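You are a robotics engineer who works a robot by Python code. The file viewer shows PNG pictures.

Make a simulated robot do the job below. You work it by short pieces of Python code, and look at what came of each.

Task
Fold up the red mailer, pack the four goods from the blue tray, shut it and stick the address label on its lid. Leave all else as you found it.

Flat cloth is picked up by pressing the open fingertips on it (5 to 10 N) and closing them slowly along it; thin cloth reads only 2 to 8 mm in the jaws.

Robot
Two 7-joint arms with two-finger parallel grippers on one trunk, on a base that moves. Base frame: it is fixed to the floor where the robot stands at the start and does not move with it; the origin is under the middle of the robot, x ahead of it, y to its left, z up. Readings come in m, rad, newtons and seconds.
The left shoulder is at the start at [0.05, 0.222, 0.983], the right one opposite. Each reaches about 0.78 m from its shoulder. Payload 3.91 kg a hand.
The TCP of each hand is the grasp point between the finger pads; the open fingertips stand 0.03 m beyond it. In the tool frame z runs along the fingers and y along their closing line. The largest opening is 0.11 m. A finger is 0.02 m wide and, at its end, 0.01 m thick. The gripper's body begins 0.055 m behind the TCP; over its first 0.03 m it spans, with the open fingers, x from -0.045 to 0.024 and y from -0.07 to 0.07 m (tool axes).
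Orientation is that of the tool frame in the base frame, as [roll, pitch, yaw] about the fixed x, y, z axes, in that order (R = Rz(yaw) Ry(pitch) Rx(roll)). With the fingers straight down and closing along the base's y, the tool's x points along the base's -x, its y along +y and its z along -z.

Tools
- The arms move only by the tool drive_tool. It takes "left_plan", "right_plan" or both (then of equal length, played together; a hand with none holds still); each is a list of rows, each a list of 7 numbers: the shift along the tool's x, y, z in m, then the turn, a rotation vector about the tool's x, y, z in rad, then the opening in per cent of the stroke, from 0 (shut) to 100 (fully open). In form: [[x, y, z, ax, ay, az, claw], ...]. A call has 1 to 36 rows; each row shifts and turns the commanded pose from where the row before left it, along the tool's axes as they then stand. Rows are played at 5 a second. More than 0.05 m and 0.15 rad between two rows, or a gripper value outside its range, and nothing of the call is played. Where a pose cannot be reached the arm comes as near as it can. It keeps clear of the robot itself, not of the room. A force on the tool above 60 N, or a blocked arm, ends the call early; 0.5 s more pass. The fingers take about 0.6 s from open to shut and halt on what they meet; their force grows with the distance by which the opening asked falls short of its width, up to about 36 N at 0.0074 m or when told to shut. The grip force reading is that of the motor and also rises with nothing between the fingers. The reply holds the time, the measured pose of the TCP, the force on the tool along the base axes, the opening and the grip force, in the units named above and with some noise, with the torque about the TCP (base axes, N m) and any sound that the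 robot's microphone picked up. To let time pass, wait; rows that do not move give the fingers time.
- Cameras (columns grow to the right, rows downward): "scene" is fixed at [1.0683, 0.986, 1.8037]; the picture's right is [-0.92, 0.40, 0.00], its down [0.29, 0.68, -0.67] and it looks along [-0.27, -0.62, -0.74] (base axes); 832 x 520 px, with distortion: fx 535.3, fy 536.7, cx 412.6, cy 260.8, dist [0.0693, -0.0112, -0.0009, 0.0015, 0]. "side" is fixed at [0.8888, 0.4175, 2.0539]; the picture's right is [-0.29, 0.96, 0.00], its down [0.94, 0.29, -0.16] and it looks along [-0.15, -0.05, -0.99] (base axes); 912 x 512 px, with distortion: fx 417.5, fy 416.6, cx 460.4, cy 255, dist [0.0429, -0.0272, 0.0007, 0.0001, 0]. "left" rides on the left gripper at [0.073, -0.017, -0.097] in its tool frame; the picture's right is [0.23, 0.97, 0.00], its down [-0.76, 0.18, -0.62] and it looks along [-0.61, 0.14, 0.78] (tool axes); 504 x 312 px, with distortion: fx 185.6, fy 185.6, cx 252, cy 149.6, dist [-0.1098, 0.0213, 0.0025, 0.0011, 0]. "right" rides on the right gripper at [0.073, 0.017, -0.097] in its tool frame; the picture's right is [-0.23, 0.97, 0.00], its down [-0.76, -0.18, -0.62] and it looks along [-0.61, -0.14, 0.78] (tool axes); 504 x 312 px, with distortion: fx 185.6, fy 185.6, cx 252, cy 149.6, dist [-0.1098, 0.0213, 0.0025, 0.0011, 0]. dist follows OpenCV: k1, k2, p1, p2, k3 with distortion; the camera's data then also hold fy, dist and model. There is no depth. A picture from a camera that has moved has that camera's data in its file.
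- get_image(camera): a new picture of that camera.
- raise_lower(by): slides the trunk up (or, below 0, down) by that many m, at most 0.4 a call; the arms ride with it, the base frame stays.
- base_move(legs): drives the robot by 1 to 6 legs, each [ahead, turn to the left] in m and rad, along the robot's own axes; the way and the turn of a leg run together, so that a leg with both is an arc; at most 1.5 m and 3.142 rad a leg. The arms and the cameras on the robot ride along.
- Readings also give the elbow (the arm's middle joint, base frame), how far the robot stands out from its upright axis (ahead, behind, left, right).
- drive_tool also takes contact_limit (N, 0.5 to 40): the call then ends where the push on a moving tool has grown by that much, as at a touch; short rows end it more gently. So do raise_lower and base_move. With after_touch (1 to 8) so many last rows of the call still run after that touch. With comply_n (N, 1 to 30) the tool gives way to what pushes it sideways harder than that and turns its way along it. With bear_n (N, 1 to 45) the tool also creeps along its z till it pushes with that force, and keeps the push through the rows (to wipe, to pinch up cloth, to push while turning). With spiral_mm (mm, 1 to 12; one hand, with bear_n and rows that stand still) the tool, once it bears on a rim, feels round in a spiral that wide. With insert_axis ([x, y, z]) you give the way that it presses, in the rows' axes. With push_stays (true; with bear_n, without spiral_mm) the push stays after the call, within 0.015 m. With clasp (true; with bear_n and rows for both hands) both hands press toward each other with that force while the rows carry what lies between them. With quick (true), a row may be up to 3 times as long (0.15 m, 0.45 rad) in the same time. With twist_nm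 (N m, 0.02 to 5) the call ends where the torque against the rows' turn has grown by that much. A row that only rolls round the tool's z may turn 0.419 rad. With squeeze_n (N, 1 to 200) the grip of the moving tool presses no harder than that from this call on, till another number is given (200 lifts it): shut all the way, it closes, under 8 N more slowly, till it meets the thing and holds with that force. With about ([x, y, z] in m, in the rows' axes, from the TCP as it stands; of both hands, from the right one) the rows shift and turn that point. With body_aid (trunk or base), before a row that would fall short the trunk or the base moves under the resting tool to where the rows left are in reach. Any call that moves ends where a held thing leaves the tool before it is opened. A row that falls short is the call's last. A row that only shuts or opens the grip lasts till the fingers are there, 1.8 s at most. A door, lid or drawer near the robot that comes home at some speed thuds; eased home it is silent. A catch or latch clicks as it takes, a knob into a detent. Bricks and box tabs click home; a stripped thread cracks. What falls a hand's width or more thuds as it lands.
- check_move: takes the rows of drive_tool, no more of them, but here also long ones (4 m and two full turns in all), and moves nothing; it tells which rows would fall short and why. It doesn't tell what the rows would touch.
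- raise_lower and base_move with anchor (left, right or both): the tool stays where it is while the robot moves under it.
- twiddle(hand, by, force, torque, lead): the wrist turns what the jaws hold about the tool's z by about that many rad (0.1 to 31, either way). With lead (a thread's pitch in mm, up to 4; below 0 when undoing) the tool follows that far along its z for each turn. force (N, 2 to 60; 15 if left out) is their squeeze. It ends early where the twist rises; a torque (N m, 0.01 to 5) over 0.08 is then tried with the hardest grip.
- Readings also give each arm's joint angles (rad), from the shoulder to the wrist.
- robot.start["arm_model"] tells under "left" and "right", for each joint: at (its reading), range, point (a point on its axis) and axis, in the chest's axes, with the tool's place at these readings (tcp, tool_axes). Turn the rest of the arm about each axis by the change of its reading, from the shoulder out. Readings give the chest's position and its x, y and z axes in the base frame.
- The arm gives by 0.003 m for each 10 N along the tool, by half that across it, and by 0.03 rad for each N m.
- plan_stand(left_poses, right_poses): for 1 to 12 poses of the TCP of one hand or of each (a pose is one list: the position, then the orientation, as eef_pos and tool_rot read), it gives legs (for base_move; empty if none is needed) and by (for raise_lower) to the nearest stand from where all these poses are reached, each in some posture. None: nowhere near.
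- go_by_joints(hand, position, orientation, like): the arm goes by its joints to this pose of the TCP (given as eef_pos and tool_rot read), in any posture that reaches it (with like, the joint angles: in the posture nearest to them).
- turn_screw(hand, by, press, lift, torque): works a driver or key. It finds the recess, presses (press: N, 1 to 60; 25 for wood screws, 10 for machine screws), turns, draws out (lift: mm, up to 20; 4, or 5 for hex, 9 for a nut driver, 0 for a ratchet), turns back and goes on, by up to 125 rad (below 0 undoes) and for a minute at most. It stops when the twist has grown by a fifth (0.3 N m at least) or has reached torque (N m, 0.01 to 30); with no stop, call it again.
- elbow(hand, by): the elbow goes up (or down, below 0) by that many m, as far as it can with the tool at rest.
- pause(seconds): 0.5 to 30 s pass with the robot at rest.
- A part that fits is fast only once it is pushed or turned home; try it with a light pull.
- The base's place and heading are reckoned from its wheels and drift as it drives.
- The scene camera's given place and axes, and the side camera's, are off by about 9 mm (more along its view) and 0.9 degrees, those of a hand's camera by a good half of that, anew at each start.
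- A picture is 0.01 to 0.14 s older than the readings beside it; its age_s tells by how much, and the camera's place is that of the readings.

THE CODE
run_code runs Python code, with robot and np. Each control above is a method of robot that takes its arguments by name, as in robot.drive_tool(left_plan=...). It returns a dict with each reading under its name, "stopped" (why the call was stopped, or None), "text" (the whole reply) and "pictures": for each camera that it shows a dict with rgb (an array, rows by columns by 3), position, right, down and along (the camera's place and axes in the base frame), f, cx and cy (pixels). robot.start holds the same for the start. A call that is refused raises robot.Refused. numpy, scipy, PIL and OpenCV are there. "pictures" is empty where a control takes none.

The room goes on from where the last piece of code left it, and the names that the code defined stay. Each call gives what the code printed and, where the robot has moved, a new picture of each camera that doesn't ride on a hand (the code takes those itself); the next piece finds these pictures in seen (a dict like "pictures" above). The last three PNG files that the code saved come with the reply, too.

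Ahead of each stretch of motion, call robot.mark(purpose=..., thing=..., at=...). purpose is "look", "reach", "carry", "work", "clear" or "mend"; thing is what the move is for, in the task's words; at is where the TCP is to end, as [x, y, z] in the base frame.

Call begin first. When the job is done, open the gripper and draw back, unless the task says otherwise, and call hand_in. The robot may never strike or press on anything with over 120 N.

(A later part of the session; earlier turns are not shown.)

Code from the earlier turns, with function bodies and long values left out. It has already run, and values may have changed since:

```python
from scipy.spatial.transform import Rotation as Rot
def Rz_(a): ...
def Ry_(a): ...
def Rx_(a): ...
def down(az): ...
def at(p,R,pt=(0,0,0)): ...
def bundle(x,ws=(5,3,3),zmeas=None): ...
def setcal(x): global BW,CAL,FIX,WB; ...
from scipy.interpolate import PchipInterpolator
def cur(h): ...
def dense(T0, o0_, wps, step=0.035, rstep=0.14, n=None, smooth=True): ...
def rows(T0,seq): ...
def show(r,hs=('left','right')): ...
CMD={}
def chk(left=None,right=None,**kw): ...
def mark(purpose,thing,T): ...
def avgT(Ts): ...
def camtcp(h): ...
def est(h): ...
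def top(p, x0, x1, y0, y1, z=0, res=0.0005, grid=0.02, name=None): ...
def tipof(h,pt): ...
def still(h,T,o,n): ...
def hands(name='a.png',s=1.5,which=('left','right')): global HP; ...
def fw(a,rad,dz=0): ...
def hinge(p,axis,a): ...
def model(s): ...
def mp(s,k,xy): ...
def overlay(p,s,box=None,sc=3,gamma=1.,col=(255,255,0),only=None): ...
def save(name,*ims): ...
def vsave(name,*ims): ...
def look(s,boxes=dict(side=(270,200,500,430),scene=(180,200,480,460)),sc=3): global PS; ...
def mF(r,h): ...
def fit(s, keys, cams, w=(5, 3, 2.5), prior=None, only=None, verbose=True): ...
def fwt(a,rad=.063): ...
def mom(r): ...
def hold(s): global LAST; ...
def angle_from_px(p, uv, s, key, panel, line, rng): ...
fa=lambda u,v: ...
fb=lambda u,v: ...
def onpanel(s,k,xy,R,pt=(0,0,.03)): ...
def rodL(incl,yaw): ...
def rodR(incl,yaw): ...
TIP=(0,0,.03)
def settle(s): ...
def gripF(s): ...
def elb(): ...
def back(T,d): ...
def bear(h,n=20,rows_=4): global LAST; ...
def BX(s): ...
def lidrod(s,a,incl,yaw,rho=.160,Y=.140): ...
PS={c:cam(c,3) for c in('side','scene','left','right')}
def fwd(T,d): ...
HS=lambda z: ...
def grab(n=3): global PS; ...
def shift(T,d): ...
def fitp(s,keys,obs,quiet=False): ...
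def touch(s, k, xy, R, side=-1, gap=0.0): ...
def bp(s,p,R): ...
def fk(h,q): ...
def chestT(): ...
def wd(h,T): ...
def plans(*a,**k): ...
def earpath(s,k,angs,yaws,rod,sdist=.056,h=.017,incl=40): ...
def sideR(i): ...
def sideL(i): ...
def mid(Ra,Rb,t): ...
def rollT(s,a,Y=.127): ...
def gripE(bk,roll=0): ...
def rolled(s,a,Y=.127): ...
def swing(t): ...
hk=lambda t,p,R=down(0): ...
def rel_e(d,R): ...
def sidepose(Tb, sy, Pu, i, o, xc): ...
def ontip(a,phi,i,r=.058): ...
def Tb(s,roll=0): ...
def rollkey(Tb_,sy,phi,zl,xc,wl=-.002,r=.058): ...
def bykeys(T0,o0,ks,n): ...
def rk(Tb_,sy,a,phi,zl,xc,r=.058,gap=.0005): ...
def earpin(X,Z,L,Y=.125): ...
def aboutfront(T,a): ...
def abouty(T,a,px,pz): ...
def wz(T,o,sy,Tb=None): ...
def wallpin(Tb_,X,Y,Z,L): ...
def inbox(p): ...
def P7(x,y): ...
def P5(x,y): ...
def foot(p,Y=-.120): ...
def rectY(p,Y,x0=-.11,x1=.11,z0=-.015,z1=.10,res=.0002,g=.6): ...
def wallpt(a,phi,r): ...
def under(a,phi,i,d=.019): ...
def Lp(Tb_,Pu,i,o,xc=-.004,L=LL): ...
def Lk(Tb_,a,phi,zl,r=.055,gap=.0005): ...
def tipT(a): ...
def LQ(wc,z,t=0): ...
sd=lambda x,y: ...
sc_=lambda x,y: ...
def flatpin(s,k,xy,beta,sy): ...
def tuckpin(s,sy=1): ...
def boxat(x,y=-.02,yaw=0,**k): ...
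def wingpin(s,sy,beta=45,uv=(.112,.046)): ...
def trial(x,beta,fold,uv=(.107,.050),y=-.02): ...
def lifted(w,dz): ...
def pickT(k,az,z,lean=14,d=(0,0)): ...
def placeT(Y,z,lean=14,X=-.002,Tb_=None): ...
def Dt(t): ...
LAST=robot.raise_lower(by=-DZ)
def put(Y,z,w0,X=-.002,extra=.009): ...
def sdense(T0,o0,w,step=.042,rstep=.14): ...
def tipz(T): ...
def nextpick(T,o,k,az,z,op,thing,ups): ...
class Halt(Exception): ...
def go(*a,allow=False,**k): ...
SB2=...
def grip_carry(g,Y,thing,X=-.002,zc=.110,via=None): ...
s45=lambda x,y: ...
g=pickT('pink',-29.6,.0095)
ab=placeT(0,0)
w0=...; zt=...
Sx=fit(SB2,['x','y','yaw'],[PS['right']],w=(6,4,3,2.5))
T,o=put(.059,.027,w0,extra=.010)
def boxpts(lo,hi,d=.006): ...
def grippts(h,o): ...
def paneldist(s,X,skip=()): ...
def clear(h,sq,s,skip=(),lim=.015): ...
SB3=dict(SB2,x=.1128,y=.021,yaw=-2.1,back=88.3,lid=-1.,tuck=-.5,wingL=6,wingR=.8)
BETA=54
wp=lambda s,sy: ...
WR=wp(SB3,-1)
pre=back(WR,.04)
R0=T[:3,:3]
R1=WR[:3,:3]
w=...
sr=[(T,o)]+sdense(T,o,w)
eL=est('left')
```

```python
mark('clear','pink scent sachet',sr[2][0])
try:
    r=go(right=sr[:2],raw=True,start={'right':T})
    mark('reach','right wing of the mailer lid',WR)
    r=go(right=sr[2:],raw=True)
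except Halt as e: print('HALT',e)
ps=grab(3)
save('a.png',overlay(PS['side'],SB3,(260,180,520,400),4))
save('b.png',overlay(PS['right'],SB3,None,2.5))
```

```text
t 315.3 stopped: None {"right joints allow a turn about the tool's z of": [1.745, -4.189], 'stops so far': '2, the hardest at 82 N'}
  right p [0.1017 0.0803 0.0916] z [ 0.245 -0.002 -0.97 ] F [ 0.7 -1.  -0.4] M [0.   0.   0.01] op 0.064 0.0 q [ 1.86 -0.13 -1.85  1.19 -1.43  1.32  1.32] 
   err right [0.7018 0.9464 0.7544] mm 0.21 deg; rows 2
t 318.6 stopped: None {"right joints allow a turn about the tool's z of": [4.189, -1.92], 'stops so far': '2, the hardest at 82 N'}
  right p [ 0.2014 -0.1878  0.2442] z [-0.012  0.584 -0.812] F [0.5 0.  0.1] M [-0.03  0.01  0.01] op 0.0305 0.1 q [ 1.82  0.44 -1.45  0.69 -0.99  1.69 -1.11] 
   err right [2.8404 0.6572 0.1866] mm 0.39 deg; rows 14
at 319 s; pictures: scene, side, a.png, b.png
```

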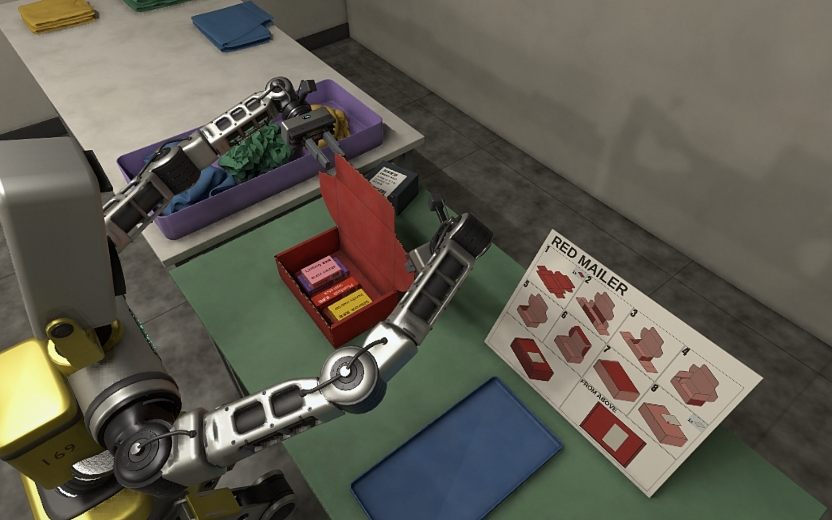

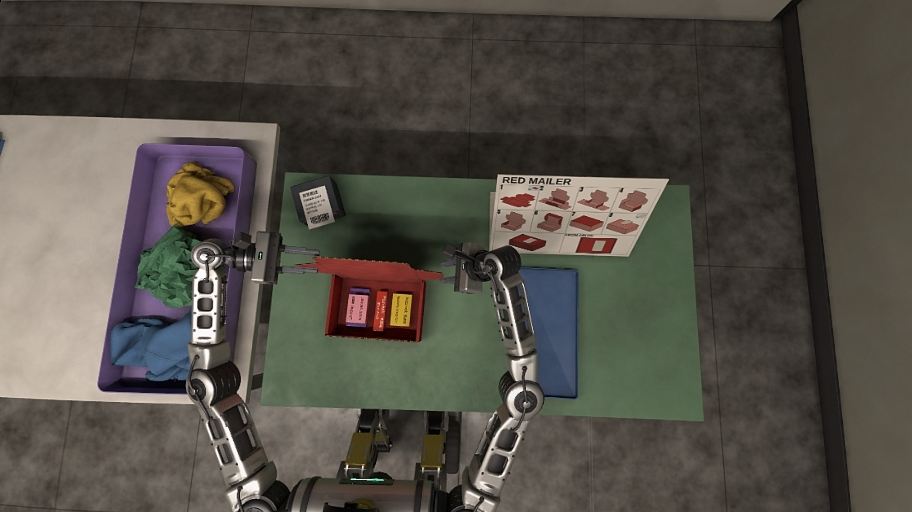

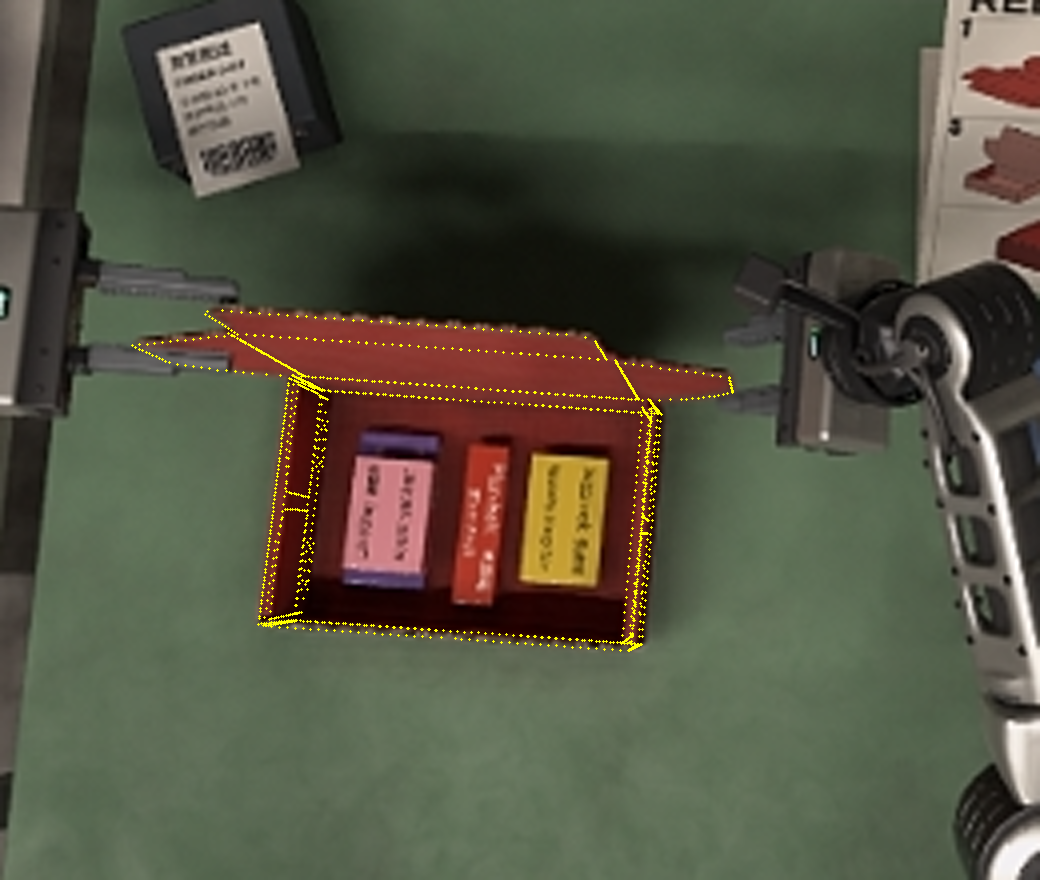

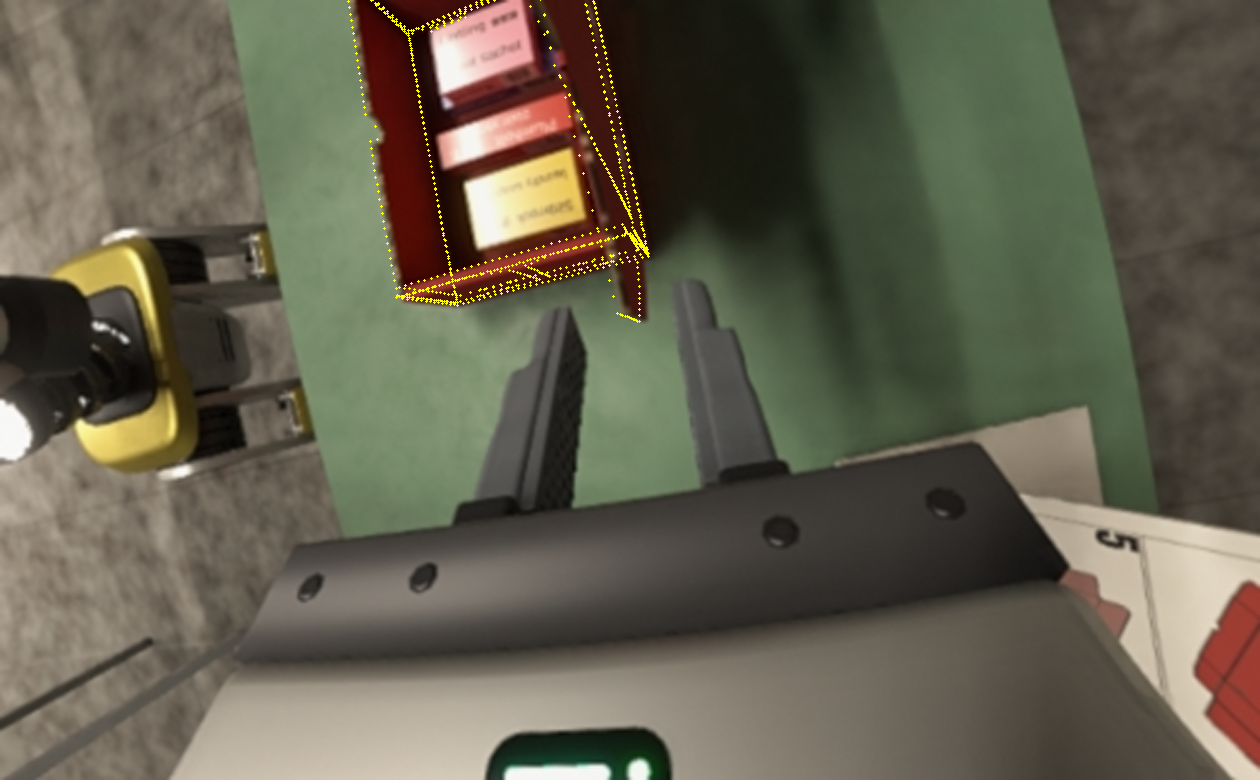

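```python
s=fit(SB3,['x','y','yaw','back','lid','tuck','wingL','wingR'],ps)
s2=fit(SB3,['x','y','yaw','back','lid','tuck','wingL','wingR'],ps[2:])
for h,Tg in(('right',wp(SB3,-1)),('left',tuckpin(SB3))):
    for nm,ss in(('SB3',SB3),('all',s),('hands',s2)):
        Tg=wp(ss,-1) if h=='right' else tuckpin(ss)
        D=np.linalg.inv(est(h))@Tg;print(h,nm,D[:3,3]*1000,np.degrees(Rot.from_matrix(D[:3,:3]).as_rotvec()))
print(LAST['left_joint angles'],LAST['right_joint angles'])
am=robot.start['arm_model'];print([j['range'] for j in am['left']['joints']] if 'joints' in am['left'] else am['left'])
save('a.png',overlay(PS['left'],s,None,2.5))
```

```text
[70, 202, 105, 45] {'x': (0.1135, 0.0001), 'y': (0.0207, 0.0004), 'yaw': (-2.311, 0.0821), 'back': (91.7014, 0.8057), 'lid': (-6.0375, 1.1494), 'tuck': (0.7228, 0.8472), 'wingL': (2.0025, 1.4508), 'wingR': (-2.4254, 0.6958)}
[121, 45] {'x': (0.1153, 0.0006), 'y': (0.0144, 0.0009), 'yaw': (-3.4546, 0.4044), 'back': (78.8395, 3.2866), 'lid': (16.9061, 14.9925), 'tuck': (-0.5, 14.9925), 'wingL': (6.0, 14.9925), 'wingR': (-8.7221, 14.9925)}
right SB3 [-0.2265 -2.1381 39.6843] [-0.2365  0.3149  0.1115]
right all [-0.9029  0.8115 39.6195] [ 2.8548  0.3509 -1.3743]
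right hands [-7.2072  0.2099 35.7539] [ -2.2962  -0.3318 -11.4295]
left SB3 [-9.663  -7.3184 11.0785] [-2.2073 -0.065  -0.4058]
left all [-9.711  -8.8583 11.8523] [-2.5176 -0.0831 -0.7504]
left hands [-10.212    5.8383  19.4568] [-1.3315  0.1201  8.1011]
[1.665, 0.501, -1.215, 0.604, -0.559, 1.588, -1.23] [1.815, 0.44, -1.452, 0.693, -0.991, 1.688, -1.112]
{'at': [2.08584, 0.51033, -1.35158, 1.56696, -1.07844, 2.00992, -1.91969], 'range': [[-1.15192, 2.96706], [-0.40143, 2.56563], [-2.56563, 2.56563], [0.03491, 2.51327], [-2.86234, 2.86234], [-2.00713, 2.00713], [-3.00197, 3.00197]], 'point': [[0.05, 0.1578, 0.0], [0.05, 0.2222, 0.0], [0.1178, 0.2658, 0.0384], [0.2822, 0.3506, 0.1364], [0.326, 0.2821, 0.1842], [0.3868, 0.1156, 0.2675], [0.3868, 0.1156, 0.2125]], 'axis': [[0.0, -1.0, 0.0], [-0.4926, 0.0, 0.8703], [-0.7594, -0.4884, -0.4298], [0.5732, -0.1897, -0.7972], [-0.3107, 0.8499, -0.4257], [0.9391, 0.3436, 0.0005], [-0.0007, 0.0003, 1.0]], 'slides': [False, False, False, False, False, False, False], 'tcp': [0.3869, 0.1156, 0.0775], 'tool_axes': [[-1.0, -0.0018, -0.0007], [-0.0018, 1.0, -0.0003], [0.0007, -0.0003, -1.0]]}
at 319 s; pictures: a.png
```

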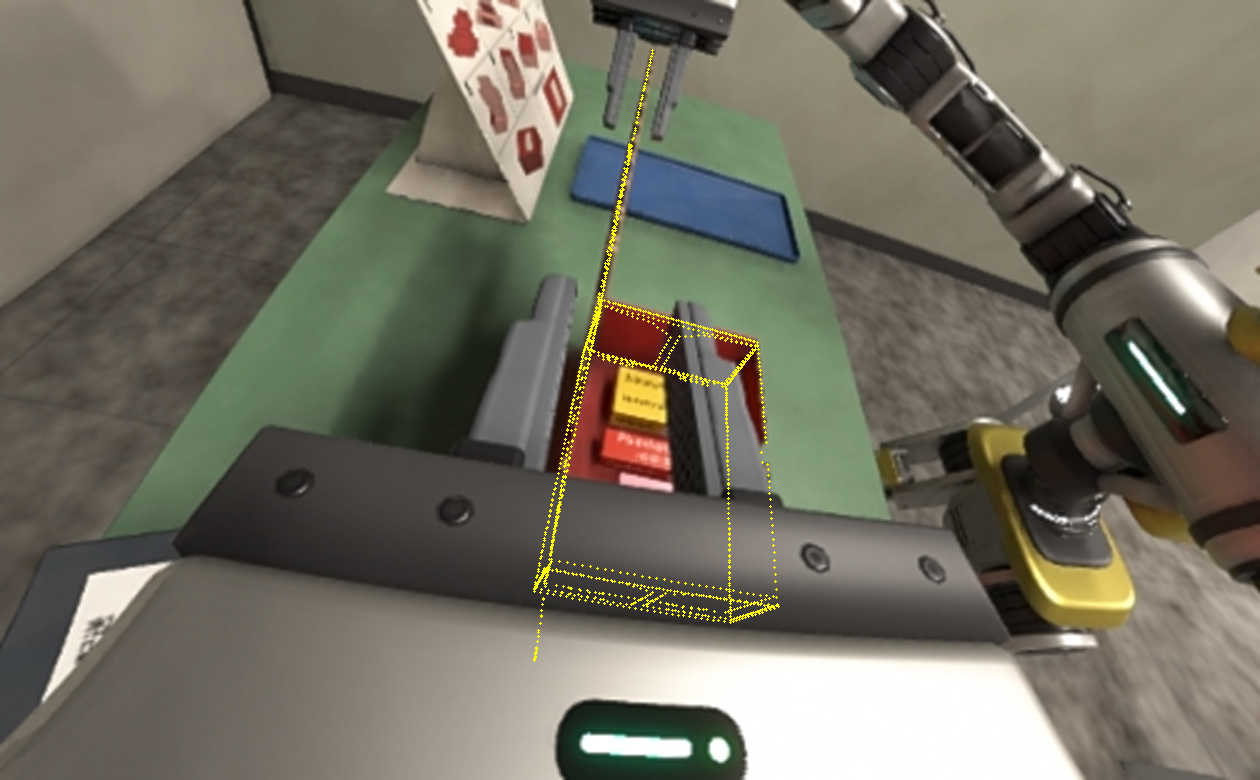

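```python
S=dict(SB3)
TL0=est('left');TR0=est('right')
WR=wp(S,-1);TP=tuckpin(S)
al=dense(TL0,.03,[(TP,.026)],n=3);ar=dense(TR0,.03,[(WR,.026)],n=3)
al+=[(TP,0)];ar+=[(WR,0)]
ang=np.linspace(-.5,110,16)[1:]
roll=[(tuckpin(dict(S,tuck=a)),0) for a in ang]
c=robot.check_move(left_plan=rows(TL0,al+roll));print(c['text'])
clear('left',[(T_,.003) for T_,_ in roll],[dict(S,tuck=a) for a in ang],skip=('tuck',))
print(np.abs(np.array(rows(TP,roll))).max(0))
for a in(0,60,110): print(tuckpin(dict(S,tuck=a))[:3], wd('left',tuckpin(dict(S,tuck=a))))
print(wp(S,1)[:3])
```

```text
every row is in reach
  left 12 ['body-wingL 12']
  left 13 ['body-wingL 9']
  left 14 ['body-wingL 6']
[0.0004 0.0061 0.0001 0.0333 0.     0.1242 0.    ]
[[ 0.036  -0.9982 -0.0476  0.2138]
 [-0.2603  0.0366 -0.9648  0.1364]
 [ 0.9649  0.0471 -0.2585  0.2895]] 0.5789018596403193
[[-0.8218 -0.5399  0.1823  0.1714]
 [-0.2289  0.0198 -0.9733  0.1379]
 [ 0.5218 -0.8415 -0.1398  0.2676]] 0.49032149301298034
[[-0.9311  0.2972  0.2115  0.166 ]
 [-0.2249 -0.0109 -0.9743  0.1381]
 [-0.2872 -0.9548  0.077   0.2276]] 0.4776645888000238
[[ 0.0826 -0.9966  0.0018  0.2056]
 [-0.8082 -0.0681 -0.585   0.2   ]
 [ 0.5831  0.0468 -0.811   0.2119]]
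at 319 s; pictures: scene, side
```

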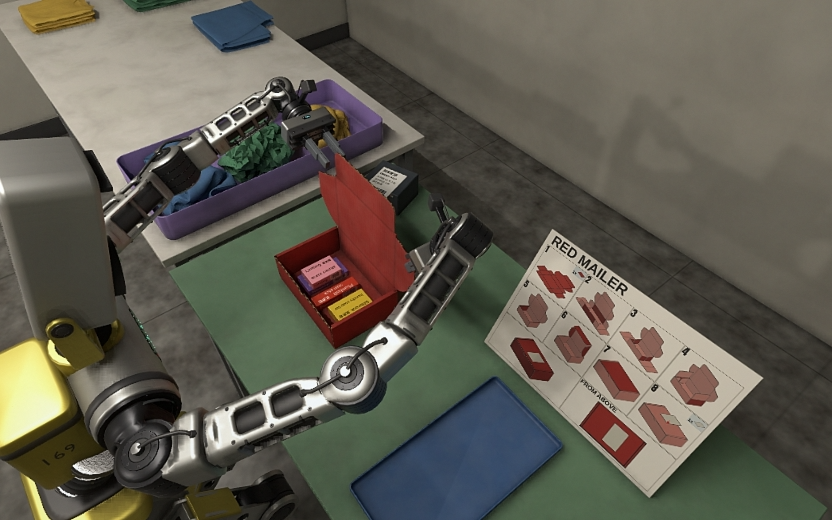

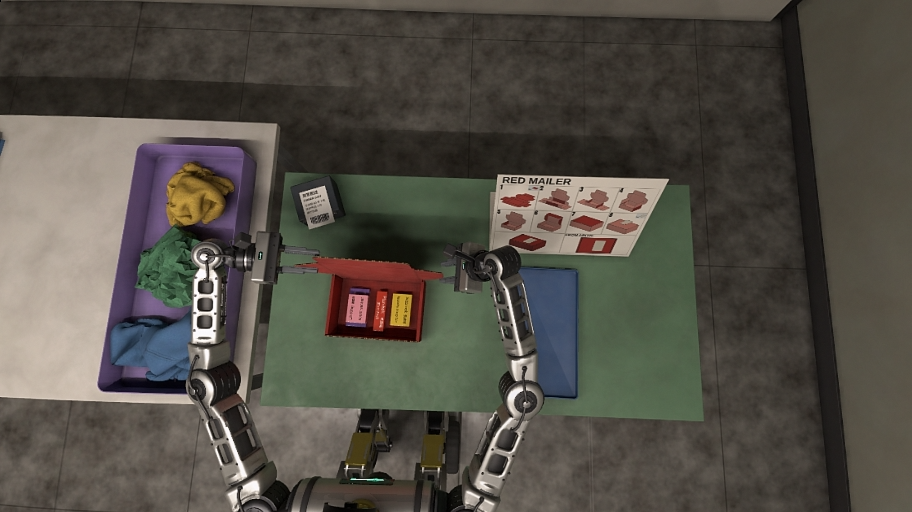

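```python
mark('reach','tuck flap and right wing of the mailer lid',TP)
try:
    r=go(left=al[:3]+[(TP,.026)],right=ar[:3]+[(WR,.026)],raw=True,start={'left':TL0,'right':TR0},squeeze_n=200)
    r=go(left=[(TP,0)],right=[(WR,0)],raw=True)
except Halt as e: print('HALT',e)
ps=grab(2)
save('a.png',overlay(PS['left'],S,None,2))
save('b.png',overlay(PS['right'],S,None,2))
```

```text
t 320.0 stopped: None {"left joints allow a turn about the tool's z of": [1.745, -4.363], "right joints allow a turn about the tool's z of": [4.189, -1.92], 'stops so far': '2, the hardest at 82 N'}
  left p [0.2135 0.1361 0.29  ] z [-0.055 -0.964 -0.26 ] F [-0.  -0.3  0.4] M [-0.04 -0.02  0.  ] op 0.0264 0.0 q [ 1.67  0.39 -1.22  0.42 -0.56  1.69 -1.29] 
  right p [ 0.1983 -0.1643  0.213 ] z [-0.009  0.586 -0.81 ] F [ 0.   0.7 -0.1] M [ 0.02  0.03 -0.02] op 0.0254 0.0 q [ 1.75  0.47 -1.45  0.83 -1.    1.58 -1.06] 
   err left [-0.7923 -0.2281  0.4839] mm 0.32 deg; rows 4
   err right [0.0629 0.6182 1.3268] mm 0.22 deg; rows 4
t 320.4 stopped: None {"left joints allow a turn about the tool's z of": [1.745, -4.363], "right joints allow a turn about the tool's z of": [4.189, -1.92], 'stops so far': '2, the hardest at 82 N'}
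  left p [0.2149 0.1348 0.29  ] z [-0.047 -0.965 -0.259] F [-0.3 -0.4  0.6] M [-0.03 -0.02 -0.1 ] op 0.0021 35.4 q [ 1.67  0.4  -1.22  0.43 -0.56  1.68 -1.29] 
  right p [ 0.199  -0.1642  0.2123] z [-0.008  0.586 -0.81 ] F [-0.2  1.   2.4] M [-0.15  0.02 -0.01] op 0.002 35.7 q [ 1.75  0.47 -1.45  0.84 -1.    1.58 -1.06] 
   err left [ 0.6613 -1.5574  0.4839] mm 0.21 deg; rows 1
   err right [0.8219 0.6809 0.6268] mm 0.32 deg; rows 1
at 320 s; pictures: scene, side, a.png, b.png
```

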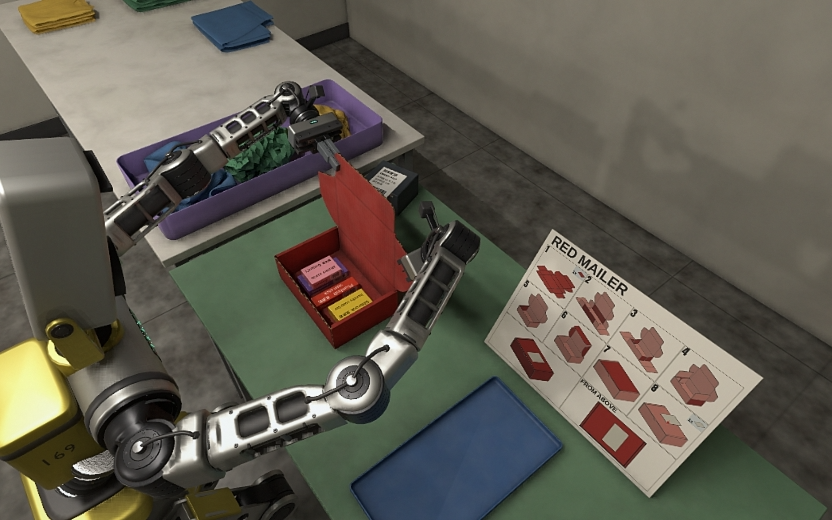

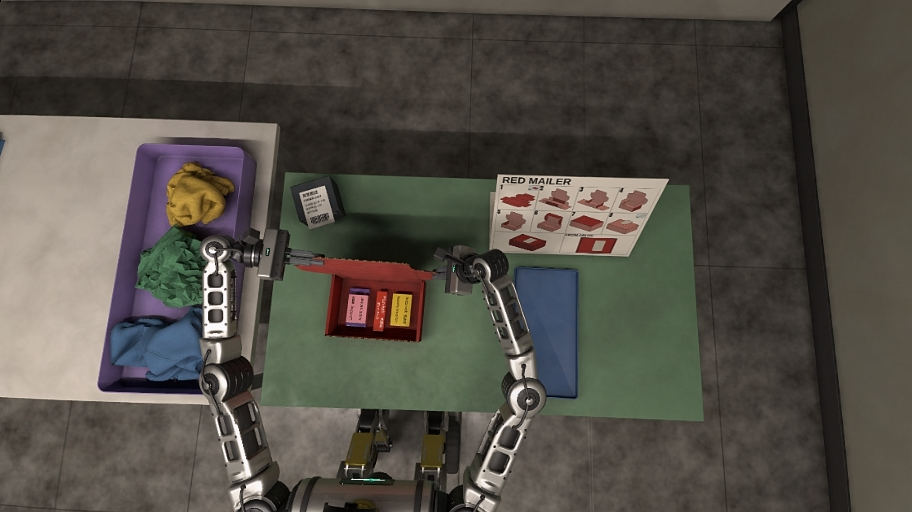

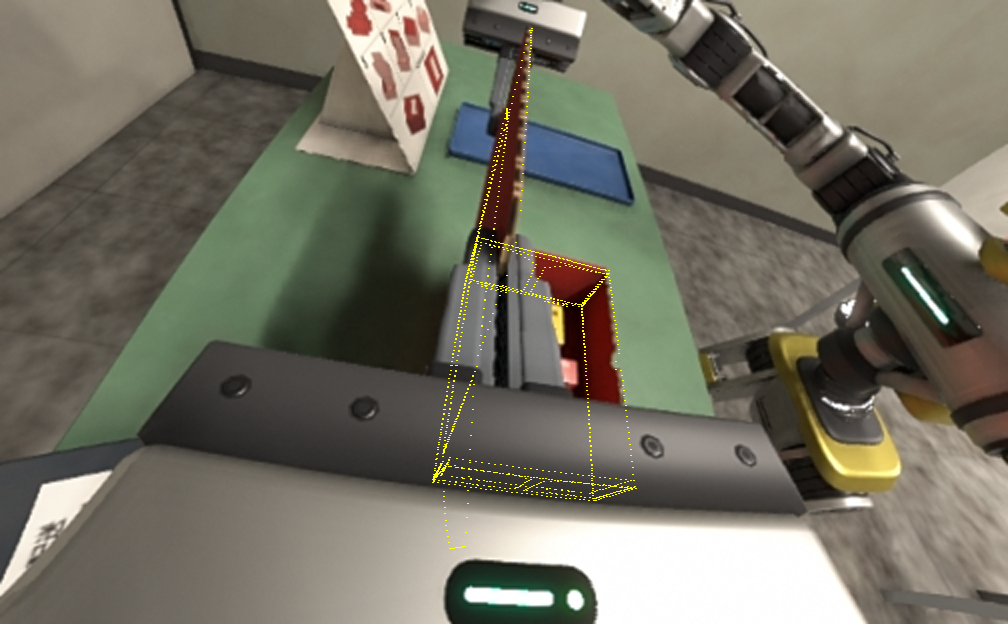

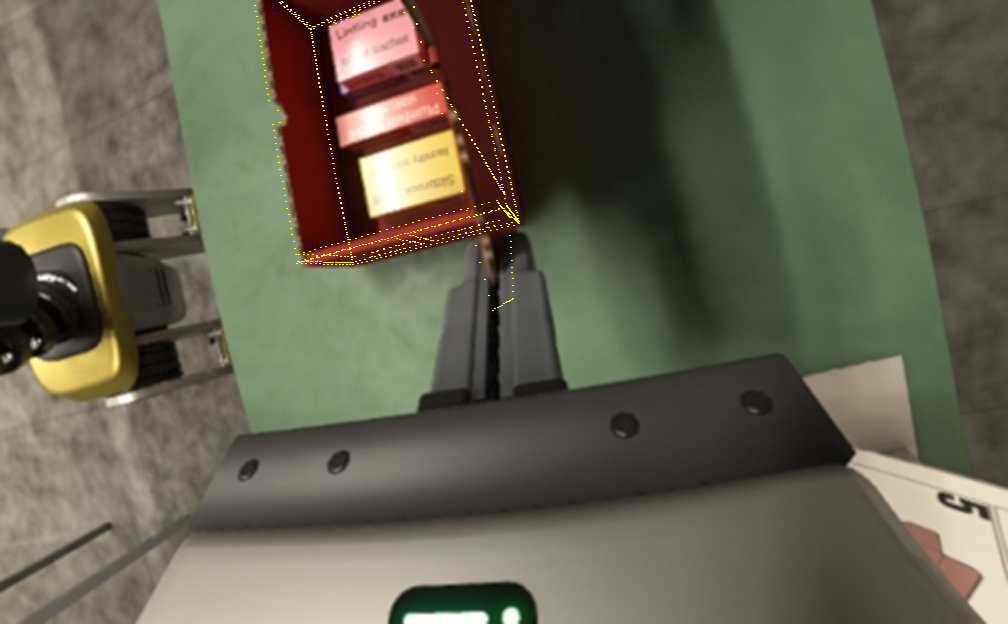

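```python
mark('work','tuck flap of the mailer',roll[-1][0])
try:
    r=go(left=roll,raw=True)
    show(r)
except Halt as e: print('HALT',e)
ps=grab(3)
S1=dict(S,tuck=108)
save('a.png',overlay(PS['left'],S1,None,2))
save('b.png',overlay(PS['scene'],S1,(250,110,500,360),4))
```

```text
t 323.9 stopped: None {"left joints allow a turn about the tool's z of": [0.0, -6.283], 'stops so far': '2, the hardest at 82 N'}
  left p [0.165  0.1385 0.2294] z [ 0.212 -0.974  0.08 ] F [ 0.6 -4.3  4.5] M [0.09 0.01 0.02] op 0.0022 35.9 q [ 0.91  0.67 -0.5   1.37 -0.81  1.1  -3.  ] 
   err left [-0.9989  0.3822  1.778 ] mm 0.28 deg; rows 15
t 323.9 stopped: None {"left joints allow a turn about the tool's z of": [0.0, -6.283], 'stops so far': '2, the hardest at 82 N'}
  left p [0.165  0.1385 0.2294] z [ 0.212 -0.974  0.08 ] F [ 0.6 -4.3  4.5] M [0.09 0.01 0.02] op 0.0022 35.9 q [ 0.91  0.67 -0.5   1.37 -0.81  1.1  -3.  ] 
  right p [ 0.1989 -0.1656  0.2128] z [-0.001  0.588 -0.809] F [0.3 4.6 2.6] M [-0.21 -0.22  0.05] op 0.0019 35.9 q [ 1.75  0.48 -1.45  0.85 -1.    1.57 -1.05]
at 324 s; pictures: scene, side, a.png, b.png
```

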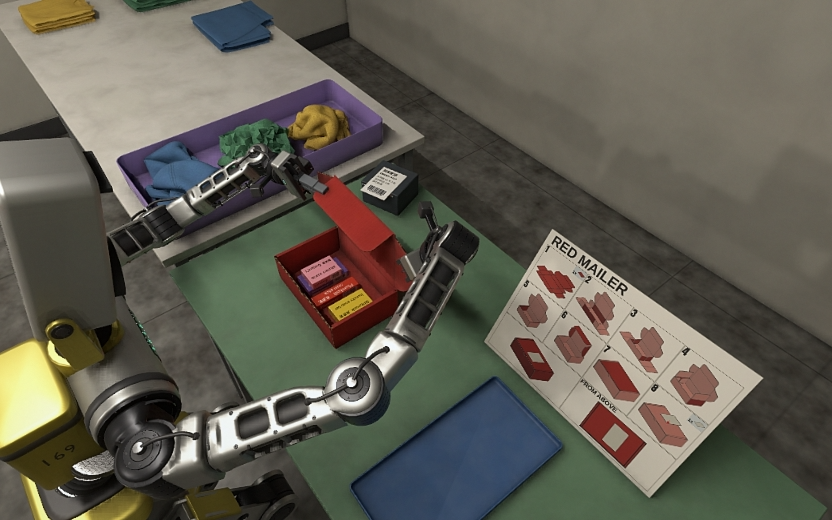

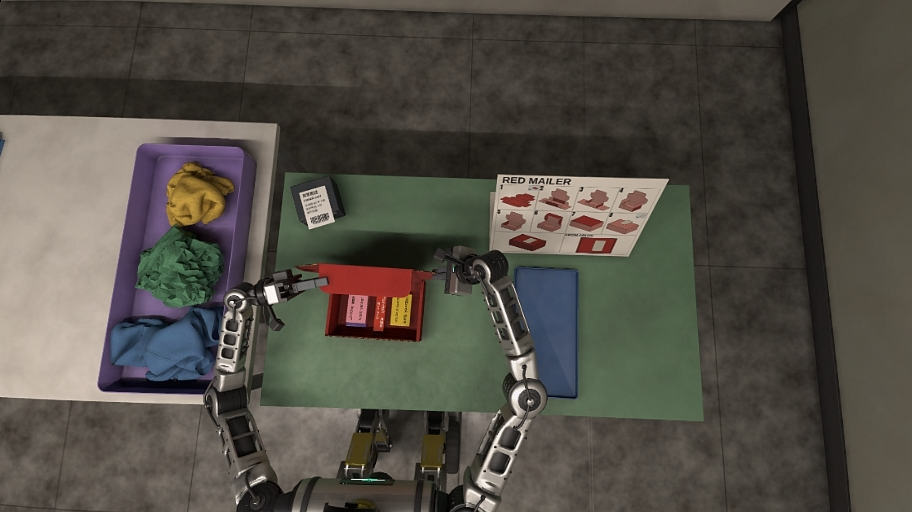

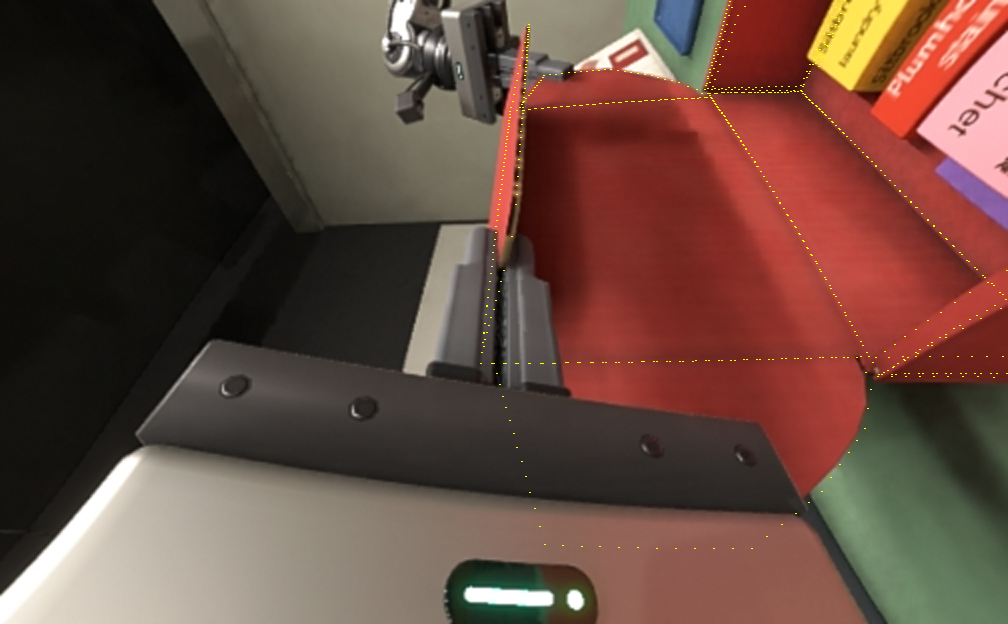

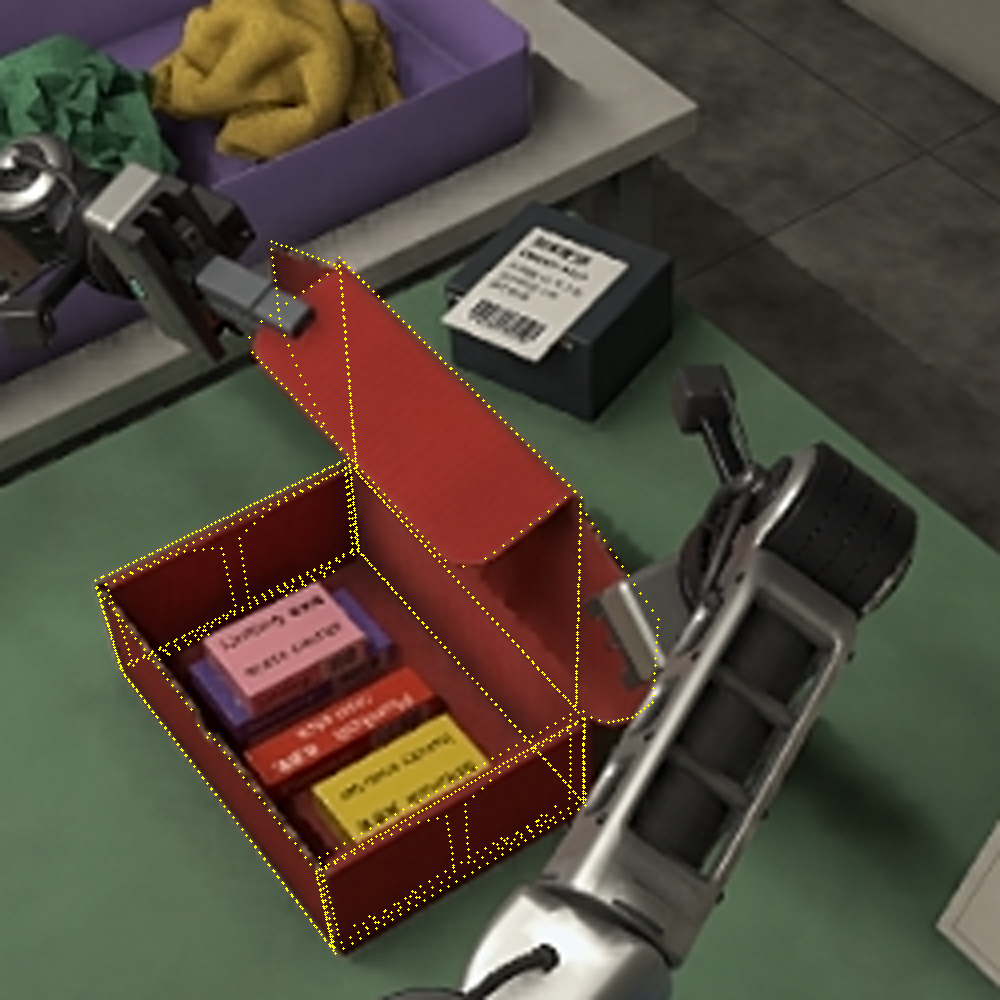

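```python
s=fit(S1,['x','y','yaw','lid','tuck','wingL'],ps)
S=dict(S,wingL=5)
T0=CMD['left'];WL=wp(S,1);preL=back(WL,.04)
A=back(tuckpin(dict(S,tuck=98)),.034)
Rm=mid(A[:3,:3],preL[:3,:3],.45)
B=at([.178,.205,.245],Rm,TIP)
print(at([0,0,0],A[:3,:3])[:3,2],(A@[0,0,.03,1])[:3],(preL@[0,0,.03,1])[:3])
sl=[(T0,.028)]+sdense(T0,.028,[(A,.028),(B,.03),(preL,.03)],step=.03)
for tk in(95,55):
    print(tk);clear('left',sl,dict(S,tuck=tk),lim=.012)
print(len(sl));c=robot.check_move(left_plan=rows(T0,sl+dense(preL,.03,[(WL,.026)],n=2)));print(c['text'])
for T_,o_ in sl: print(T_[:3,3],(T_@[0,0,.03,1])[:3],round(wd('left',T_),3))
```

```text
[38, 305, 53, 64] {'x': (0.1135, 0.0001), 'y': (0.0187, 0.0002), 'yaw': (-1.8951, 0.0676), 'lid': (-0.3824, 0.0658), 'tuck': (111.3639, 0.3716), 'wingL': (5.119, 0.4968)}
[ 0.2221 -0.9747  0.0239] [0.1632 0.1421 0.2373] [0.2069 0.2059 0.22  ]
95
  left 0 ['finger-tuck -1', 'body-wingL 7']
  left 1 ['finger-tuck 7']
55
  left 0 ['finger-tuck 10', 'body-wingL 7']
  left 1 ['finger-tuck 10']
16
every row is in reach
[0.166  0.1381 0.2276] [0.1724 0.1089 0.2299] 0.478
[0.1582 0.1617 0.2338] [0.1648 0.1324 0.2351] 0.475
[0.1566 0.1781 0.2387] [0.1639 0.149  0.2385] 0.474
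[0.1574 0.1922 0.2435] [0.1659 0.1635 0.2412] 0.472
[0.159  0.2052 0.2482] [0.1684 0.1771 0.2437] 0.473
[0.1611 0.2163 0.2523] [0.1711 0.1889 0.2455] 0.476
[0.1636 0.2246 0.2555] [0.1739 0.198  0.2464] 0.481
[0.1663 0.2294 0.2574] [0.1765 0.2036 0.246 ] 0.486
[0.1691 0.2303 0.2577] [0.179  0.2054 0.2441] 0.491
[0.1726 0.2302 0.2574] [0.1818 0.2064 0.2417] 0.499
[0.1769 0.23   0.2569] [0.1851 0.2072 0.2392] 0.509
[0.1818 0.2296 0.2558] [0.1888 0.2079 0.2363] 0.521
[0.1874 0.2288 0.2541] [0.1929 0.2082 0.233 ] 0.534
[0.1935 0.2276 0.2517] [0.1973 0.2081 0.2293] 0.55
[0.2001 0.2259 0.2485] [0.202  0.2073 0.225 ] 0.566
[0.2071 0.2235 0.2443] [0.2069 0.2059 0.22  ] 0.583
at 324 s; pictures: scene, side
```

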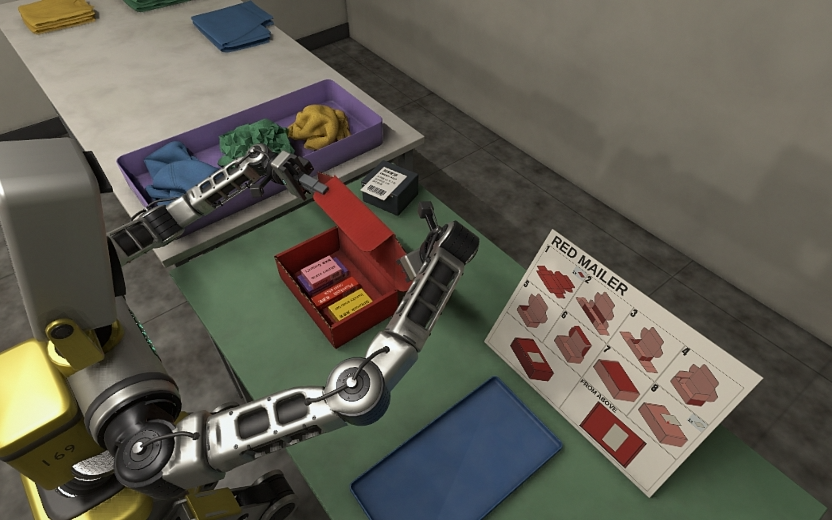

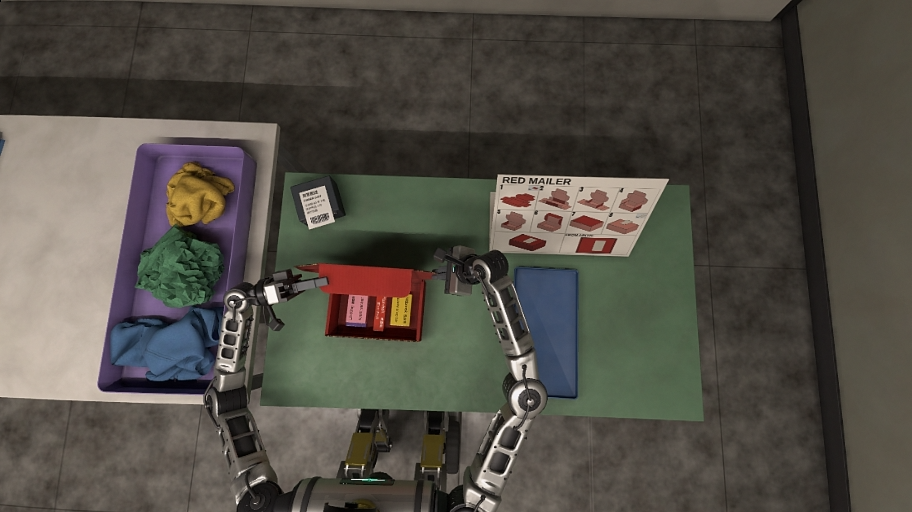

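```python
preL=back(WL,.033)
sl=[(T0,.028)]+sdense(T0,.028,[(A,.028),(B,.03),(preL,.03),(WL,.028)],step=.03)
clear('left',sl[2:],dict(S,tuck=60),lim=.011)
print(max(wd('left',T_) for T_,_ in sl),len(sl))
mark('reach','left wing of the mailer lid',WL)
try:
    r=go(left=sl,raw=True)
except Halt as e: print('HALT',e)
ps=grab(3)
s=fit(dict(S,tuck=60),['tuck'],ps,w=(9,6,3),only=('tuck',))
save('a.png',overlay(PS['left'],s,None,2))
save('b.png',overlay(PS['scene'],s,(250,110,500,360),4))
```

```text
0.5799777400964384 17
t 328.1 stopped: None {"left joints allow a turn about the tool's z of": [1.745, -4.189], 'stops so far': '2, the hardest at 82 N'}
  left p [0.2065 0.2007 0.2074] z [-0.011 -0.589 -0.808] F [-0.7  0.4 -0.3] M [ 0.02 -0.01  0.01] op 0.0284 0.1 q [ 1.66  0.48 -1.15  0.64 -1.26  1.78 -1.21] 
   err left [-0.318   0.5969 -4.4995] mm 0.3 deg; rows 17
[7, 26, 1, 1] {'tuck': (51.4331, 0.7581)}
at 328 s; pictures: scene, side, a.png, b.png
```

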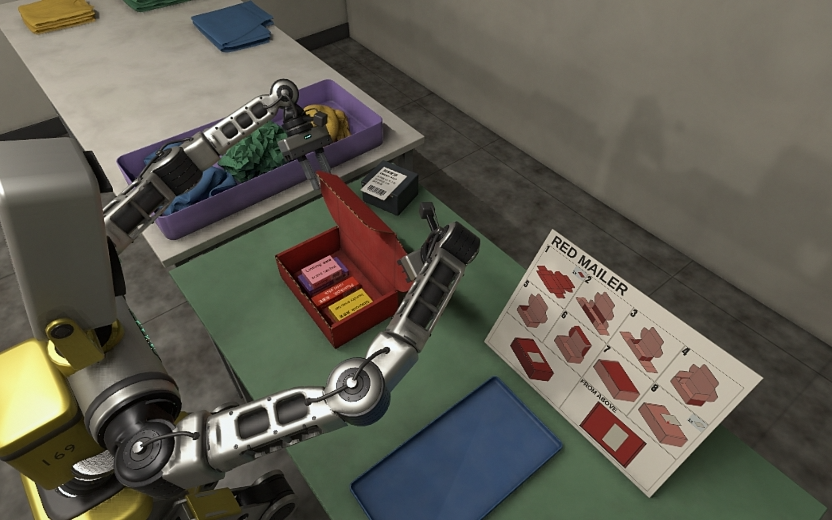

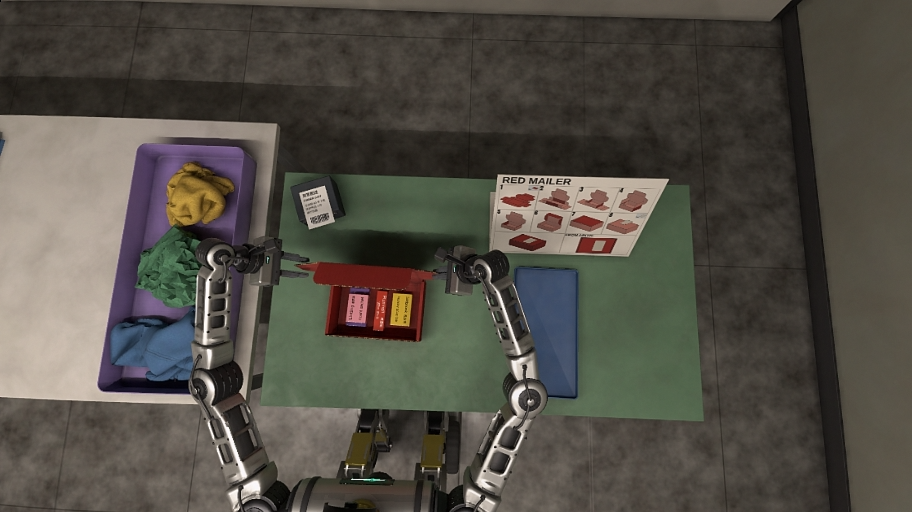

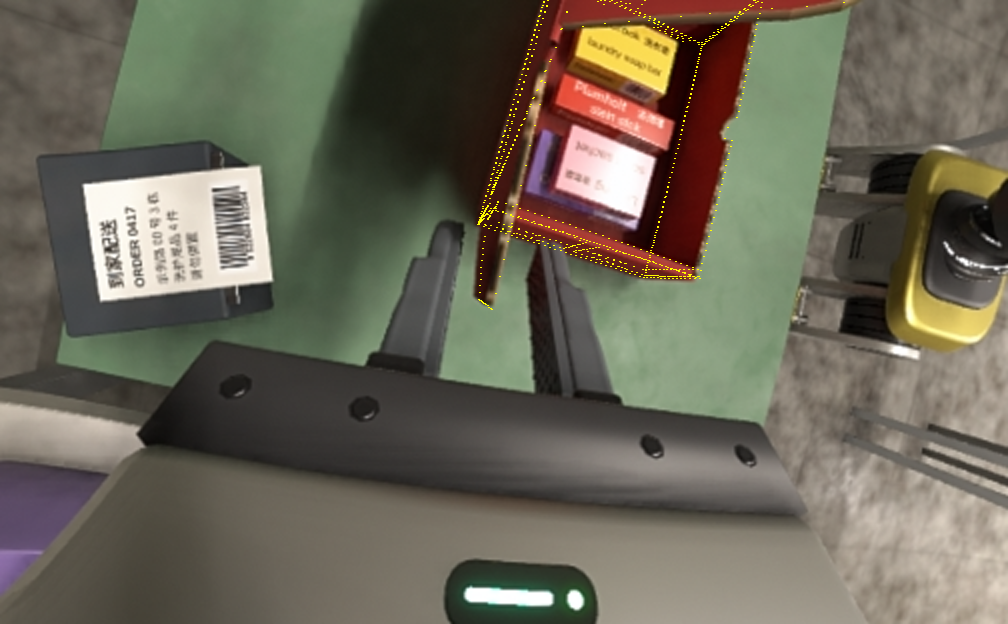

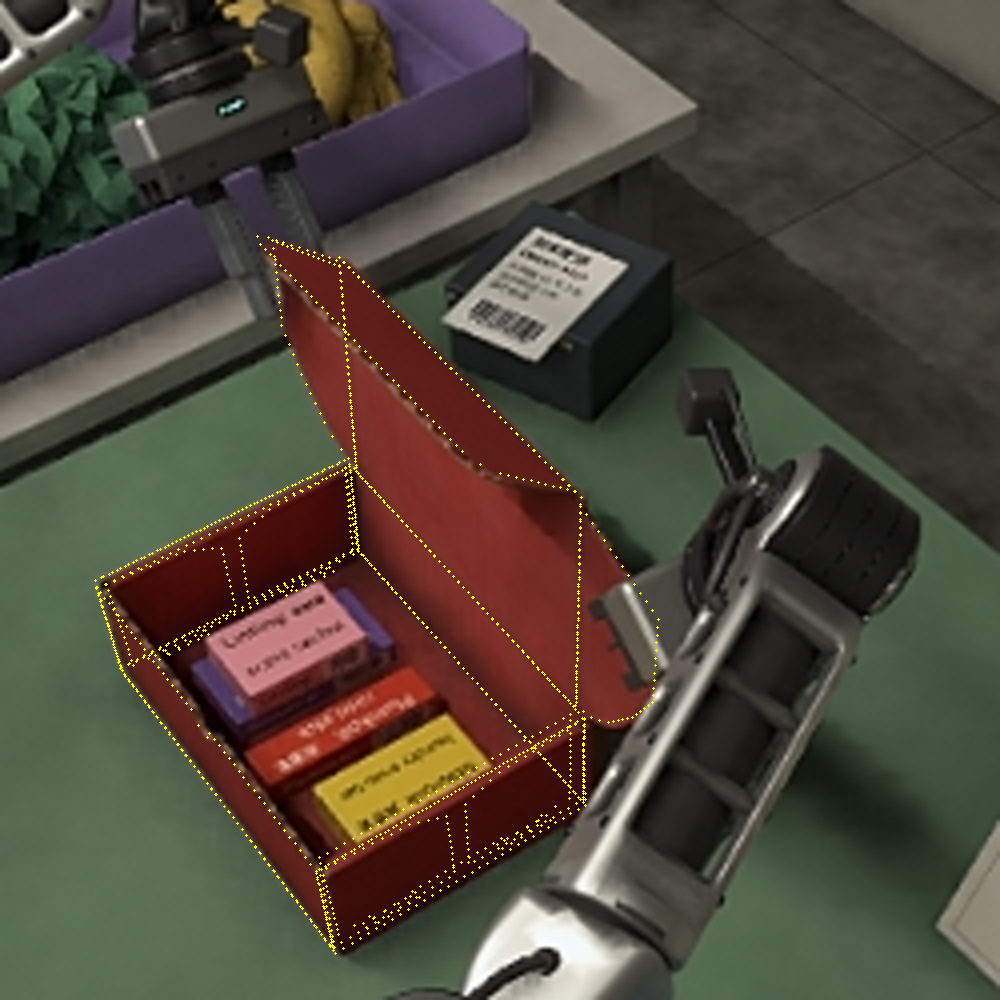

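```python
S=dict(S,tuck=51.5)
s=fit(S,['x','y','yaw','lid','wingL'],ps)
for h,sy in(('left',1),('right',-1)):
    for nm,ss in(('S',S),('s',s)):
        D=np.linalg.inv(wp(ss,sy))@est(h);print(h,nm,D[:3,3]*1000,np.degrees(Rot.from_matrix(D[:3,:3]).as_rotvec()))
def foldseq(S,keys,dy,dyaw,dx=0,n=22):
    K=np.array([(0,S['lid'])]+keys,float);t=np.r_[0,np.cumsum(np.hypot(np.diff(K[:,0]),1.35*np.diff(K[:,1])))];f=PchipInterpolator(t/t[-1],K)
    out=[]
    for u in np.linspace(0,1,n+1)[1:]:
        w,l=f(u);b=np.clip(u/.8,0,1);b=b*b*(3-2*b);k=max(0,1-w/60)
        out.append(dict(S,wingL=w+k*S['wingL'],wingR=w+k*S['wingR'],lid=l,x=S['x']+dx*b,y=S['y']+dy*b,yaw=S['yaw']+dyaw*b))
    return out
keys=[(30,0),(60,5),(85,14),(97,26),(96,38),(94.5,44),(93,49)]
GL=np.linalg.inv(model(S)['wingL'][0])@est('left');GR=np.linalg.inv(model(S)['wingR'][0])@est('right')
for dy,dyaw,dx in((0,0,0),(-.02,2.1,0),(-.04,2.1,0),(-.04,2.1,.015)):
    ss=foldseq(S,keys,dy,dyaw,dx)
    fl=[(model(q)['wingL'][0]@GL,0) for q in ss];fr=[(model(q)['wingR'][0]@GR,0) for q in ss]
    c=robot.check_move(left_plan=rows(est('left'),fl),right_plan=rows(est('right'),fr));print(dy,dx,c['text'])
    print('  wd',wd('left',fl[-1][0]),wd('right',fr[-1][0]),wd('left',back(fl[-1][0],.04)),wd('right',back(fr[-1][0],.04)),np.linalg.norm(np.array(rows(est('left'),fl))[:,3:6],axis=1).max())
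```

```text
[67, 273, 100, 28] {'x': (0.1147, 0.0001), 'y': (0.0214, 0.0002), 'yaw': (-2.5164, 0.0712), 'lid': (-0.9458, 0.0735), 'wingL': (7.3875, 0.5839)}
left S [-3.3155  0.8402  3.3951] [-0.1786  0.2295  0.052 ]
left s [-3.7687  1.0777  3.2387] [-1.3858  0.2411  1.6116]
right S [-0.4603  0.9568 -0.8471] [-0.5293  0.216   0.0939]
right s [-0.356   0.5823 -0.7427] [-0.2406  0.197  -0.2105]
0 0 left hand would fall short: row 21, 22 (row 21: joint 3, 5 at its end (1 is at the shoulder); short by 0.009 m and 0.07 rad; another posture of the arm reaches the last pose; with body_aid the robot looks for a place from which the rows are in reach)
  wd 0.24356659409072487 0.27604964777611773 0.20771362068987637 0.24925778736756857 0.11104247260301181
-0.02 0 left hand would fall short: row 22 (row 22: joint 3, 5 at its end (1 is at the shoulder); short by 0.007 m and 0.052 rad; another posture of the arm reaches the last pose; with body_aid the robot looks for a place from which the rows are in reach)
  wd 0.24947874928323252 0.2626977710371894 0.21598174414234864 0.2324503983254897 0.11393146169814562
-0.04 0 every row is in reach
  wd 0.25775091611268197 0.2529842804381555 0.2255848154549692 0.22126879217240664 0.11393146169814562
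-0.04 0.015 every row is in reach
  wd 0.2699754567987593 0.26517306910927635 0.23695547620877183 0.2325604630701087 0.11393146169814562
at 328 s; pictures: scene, side
```

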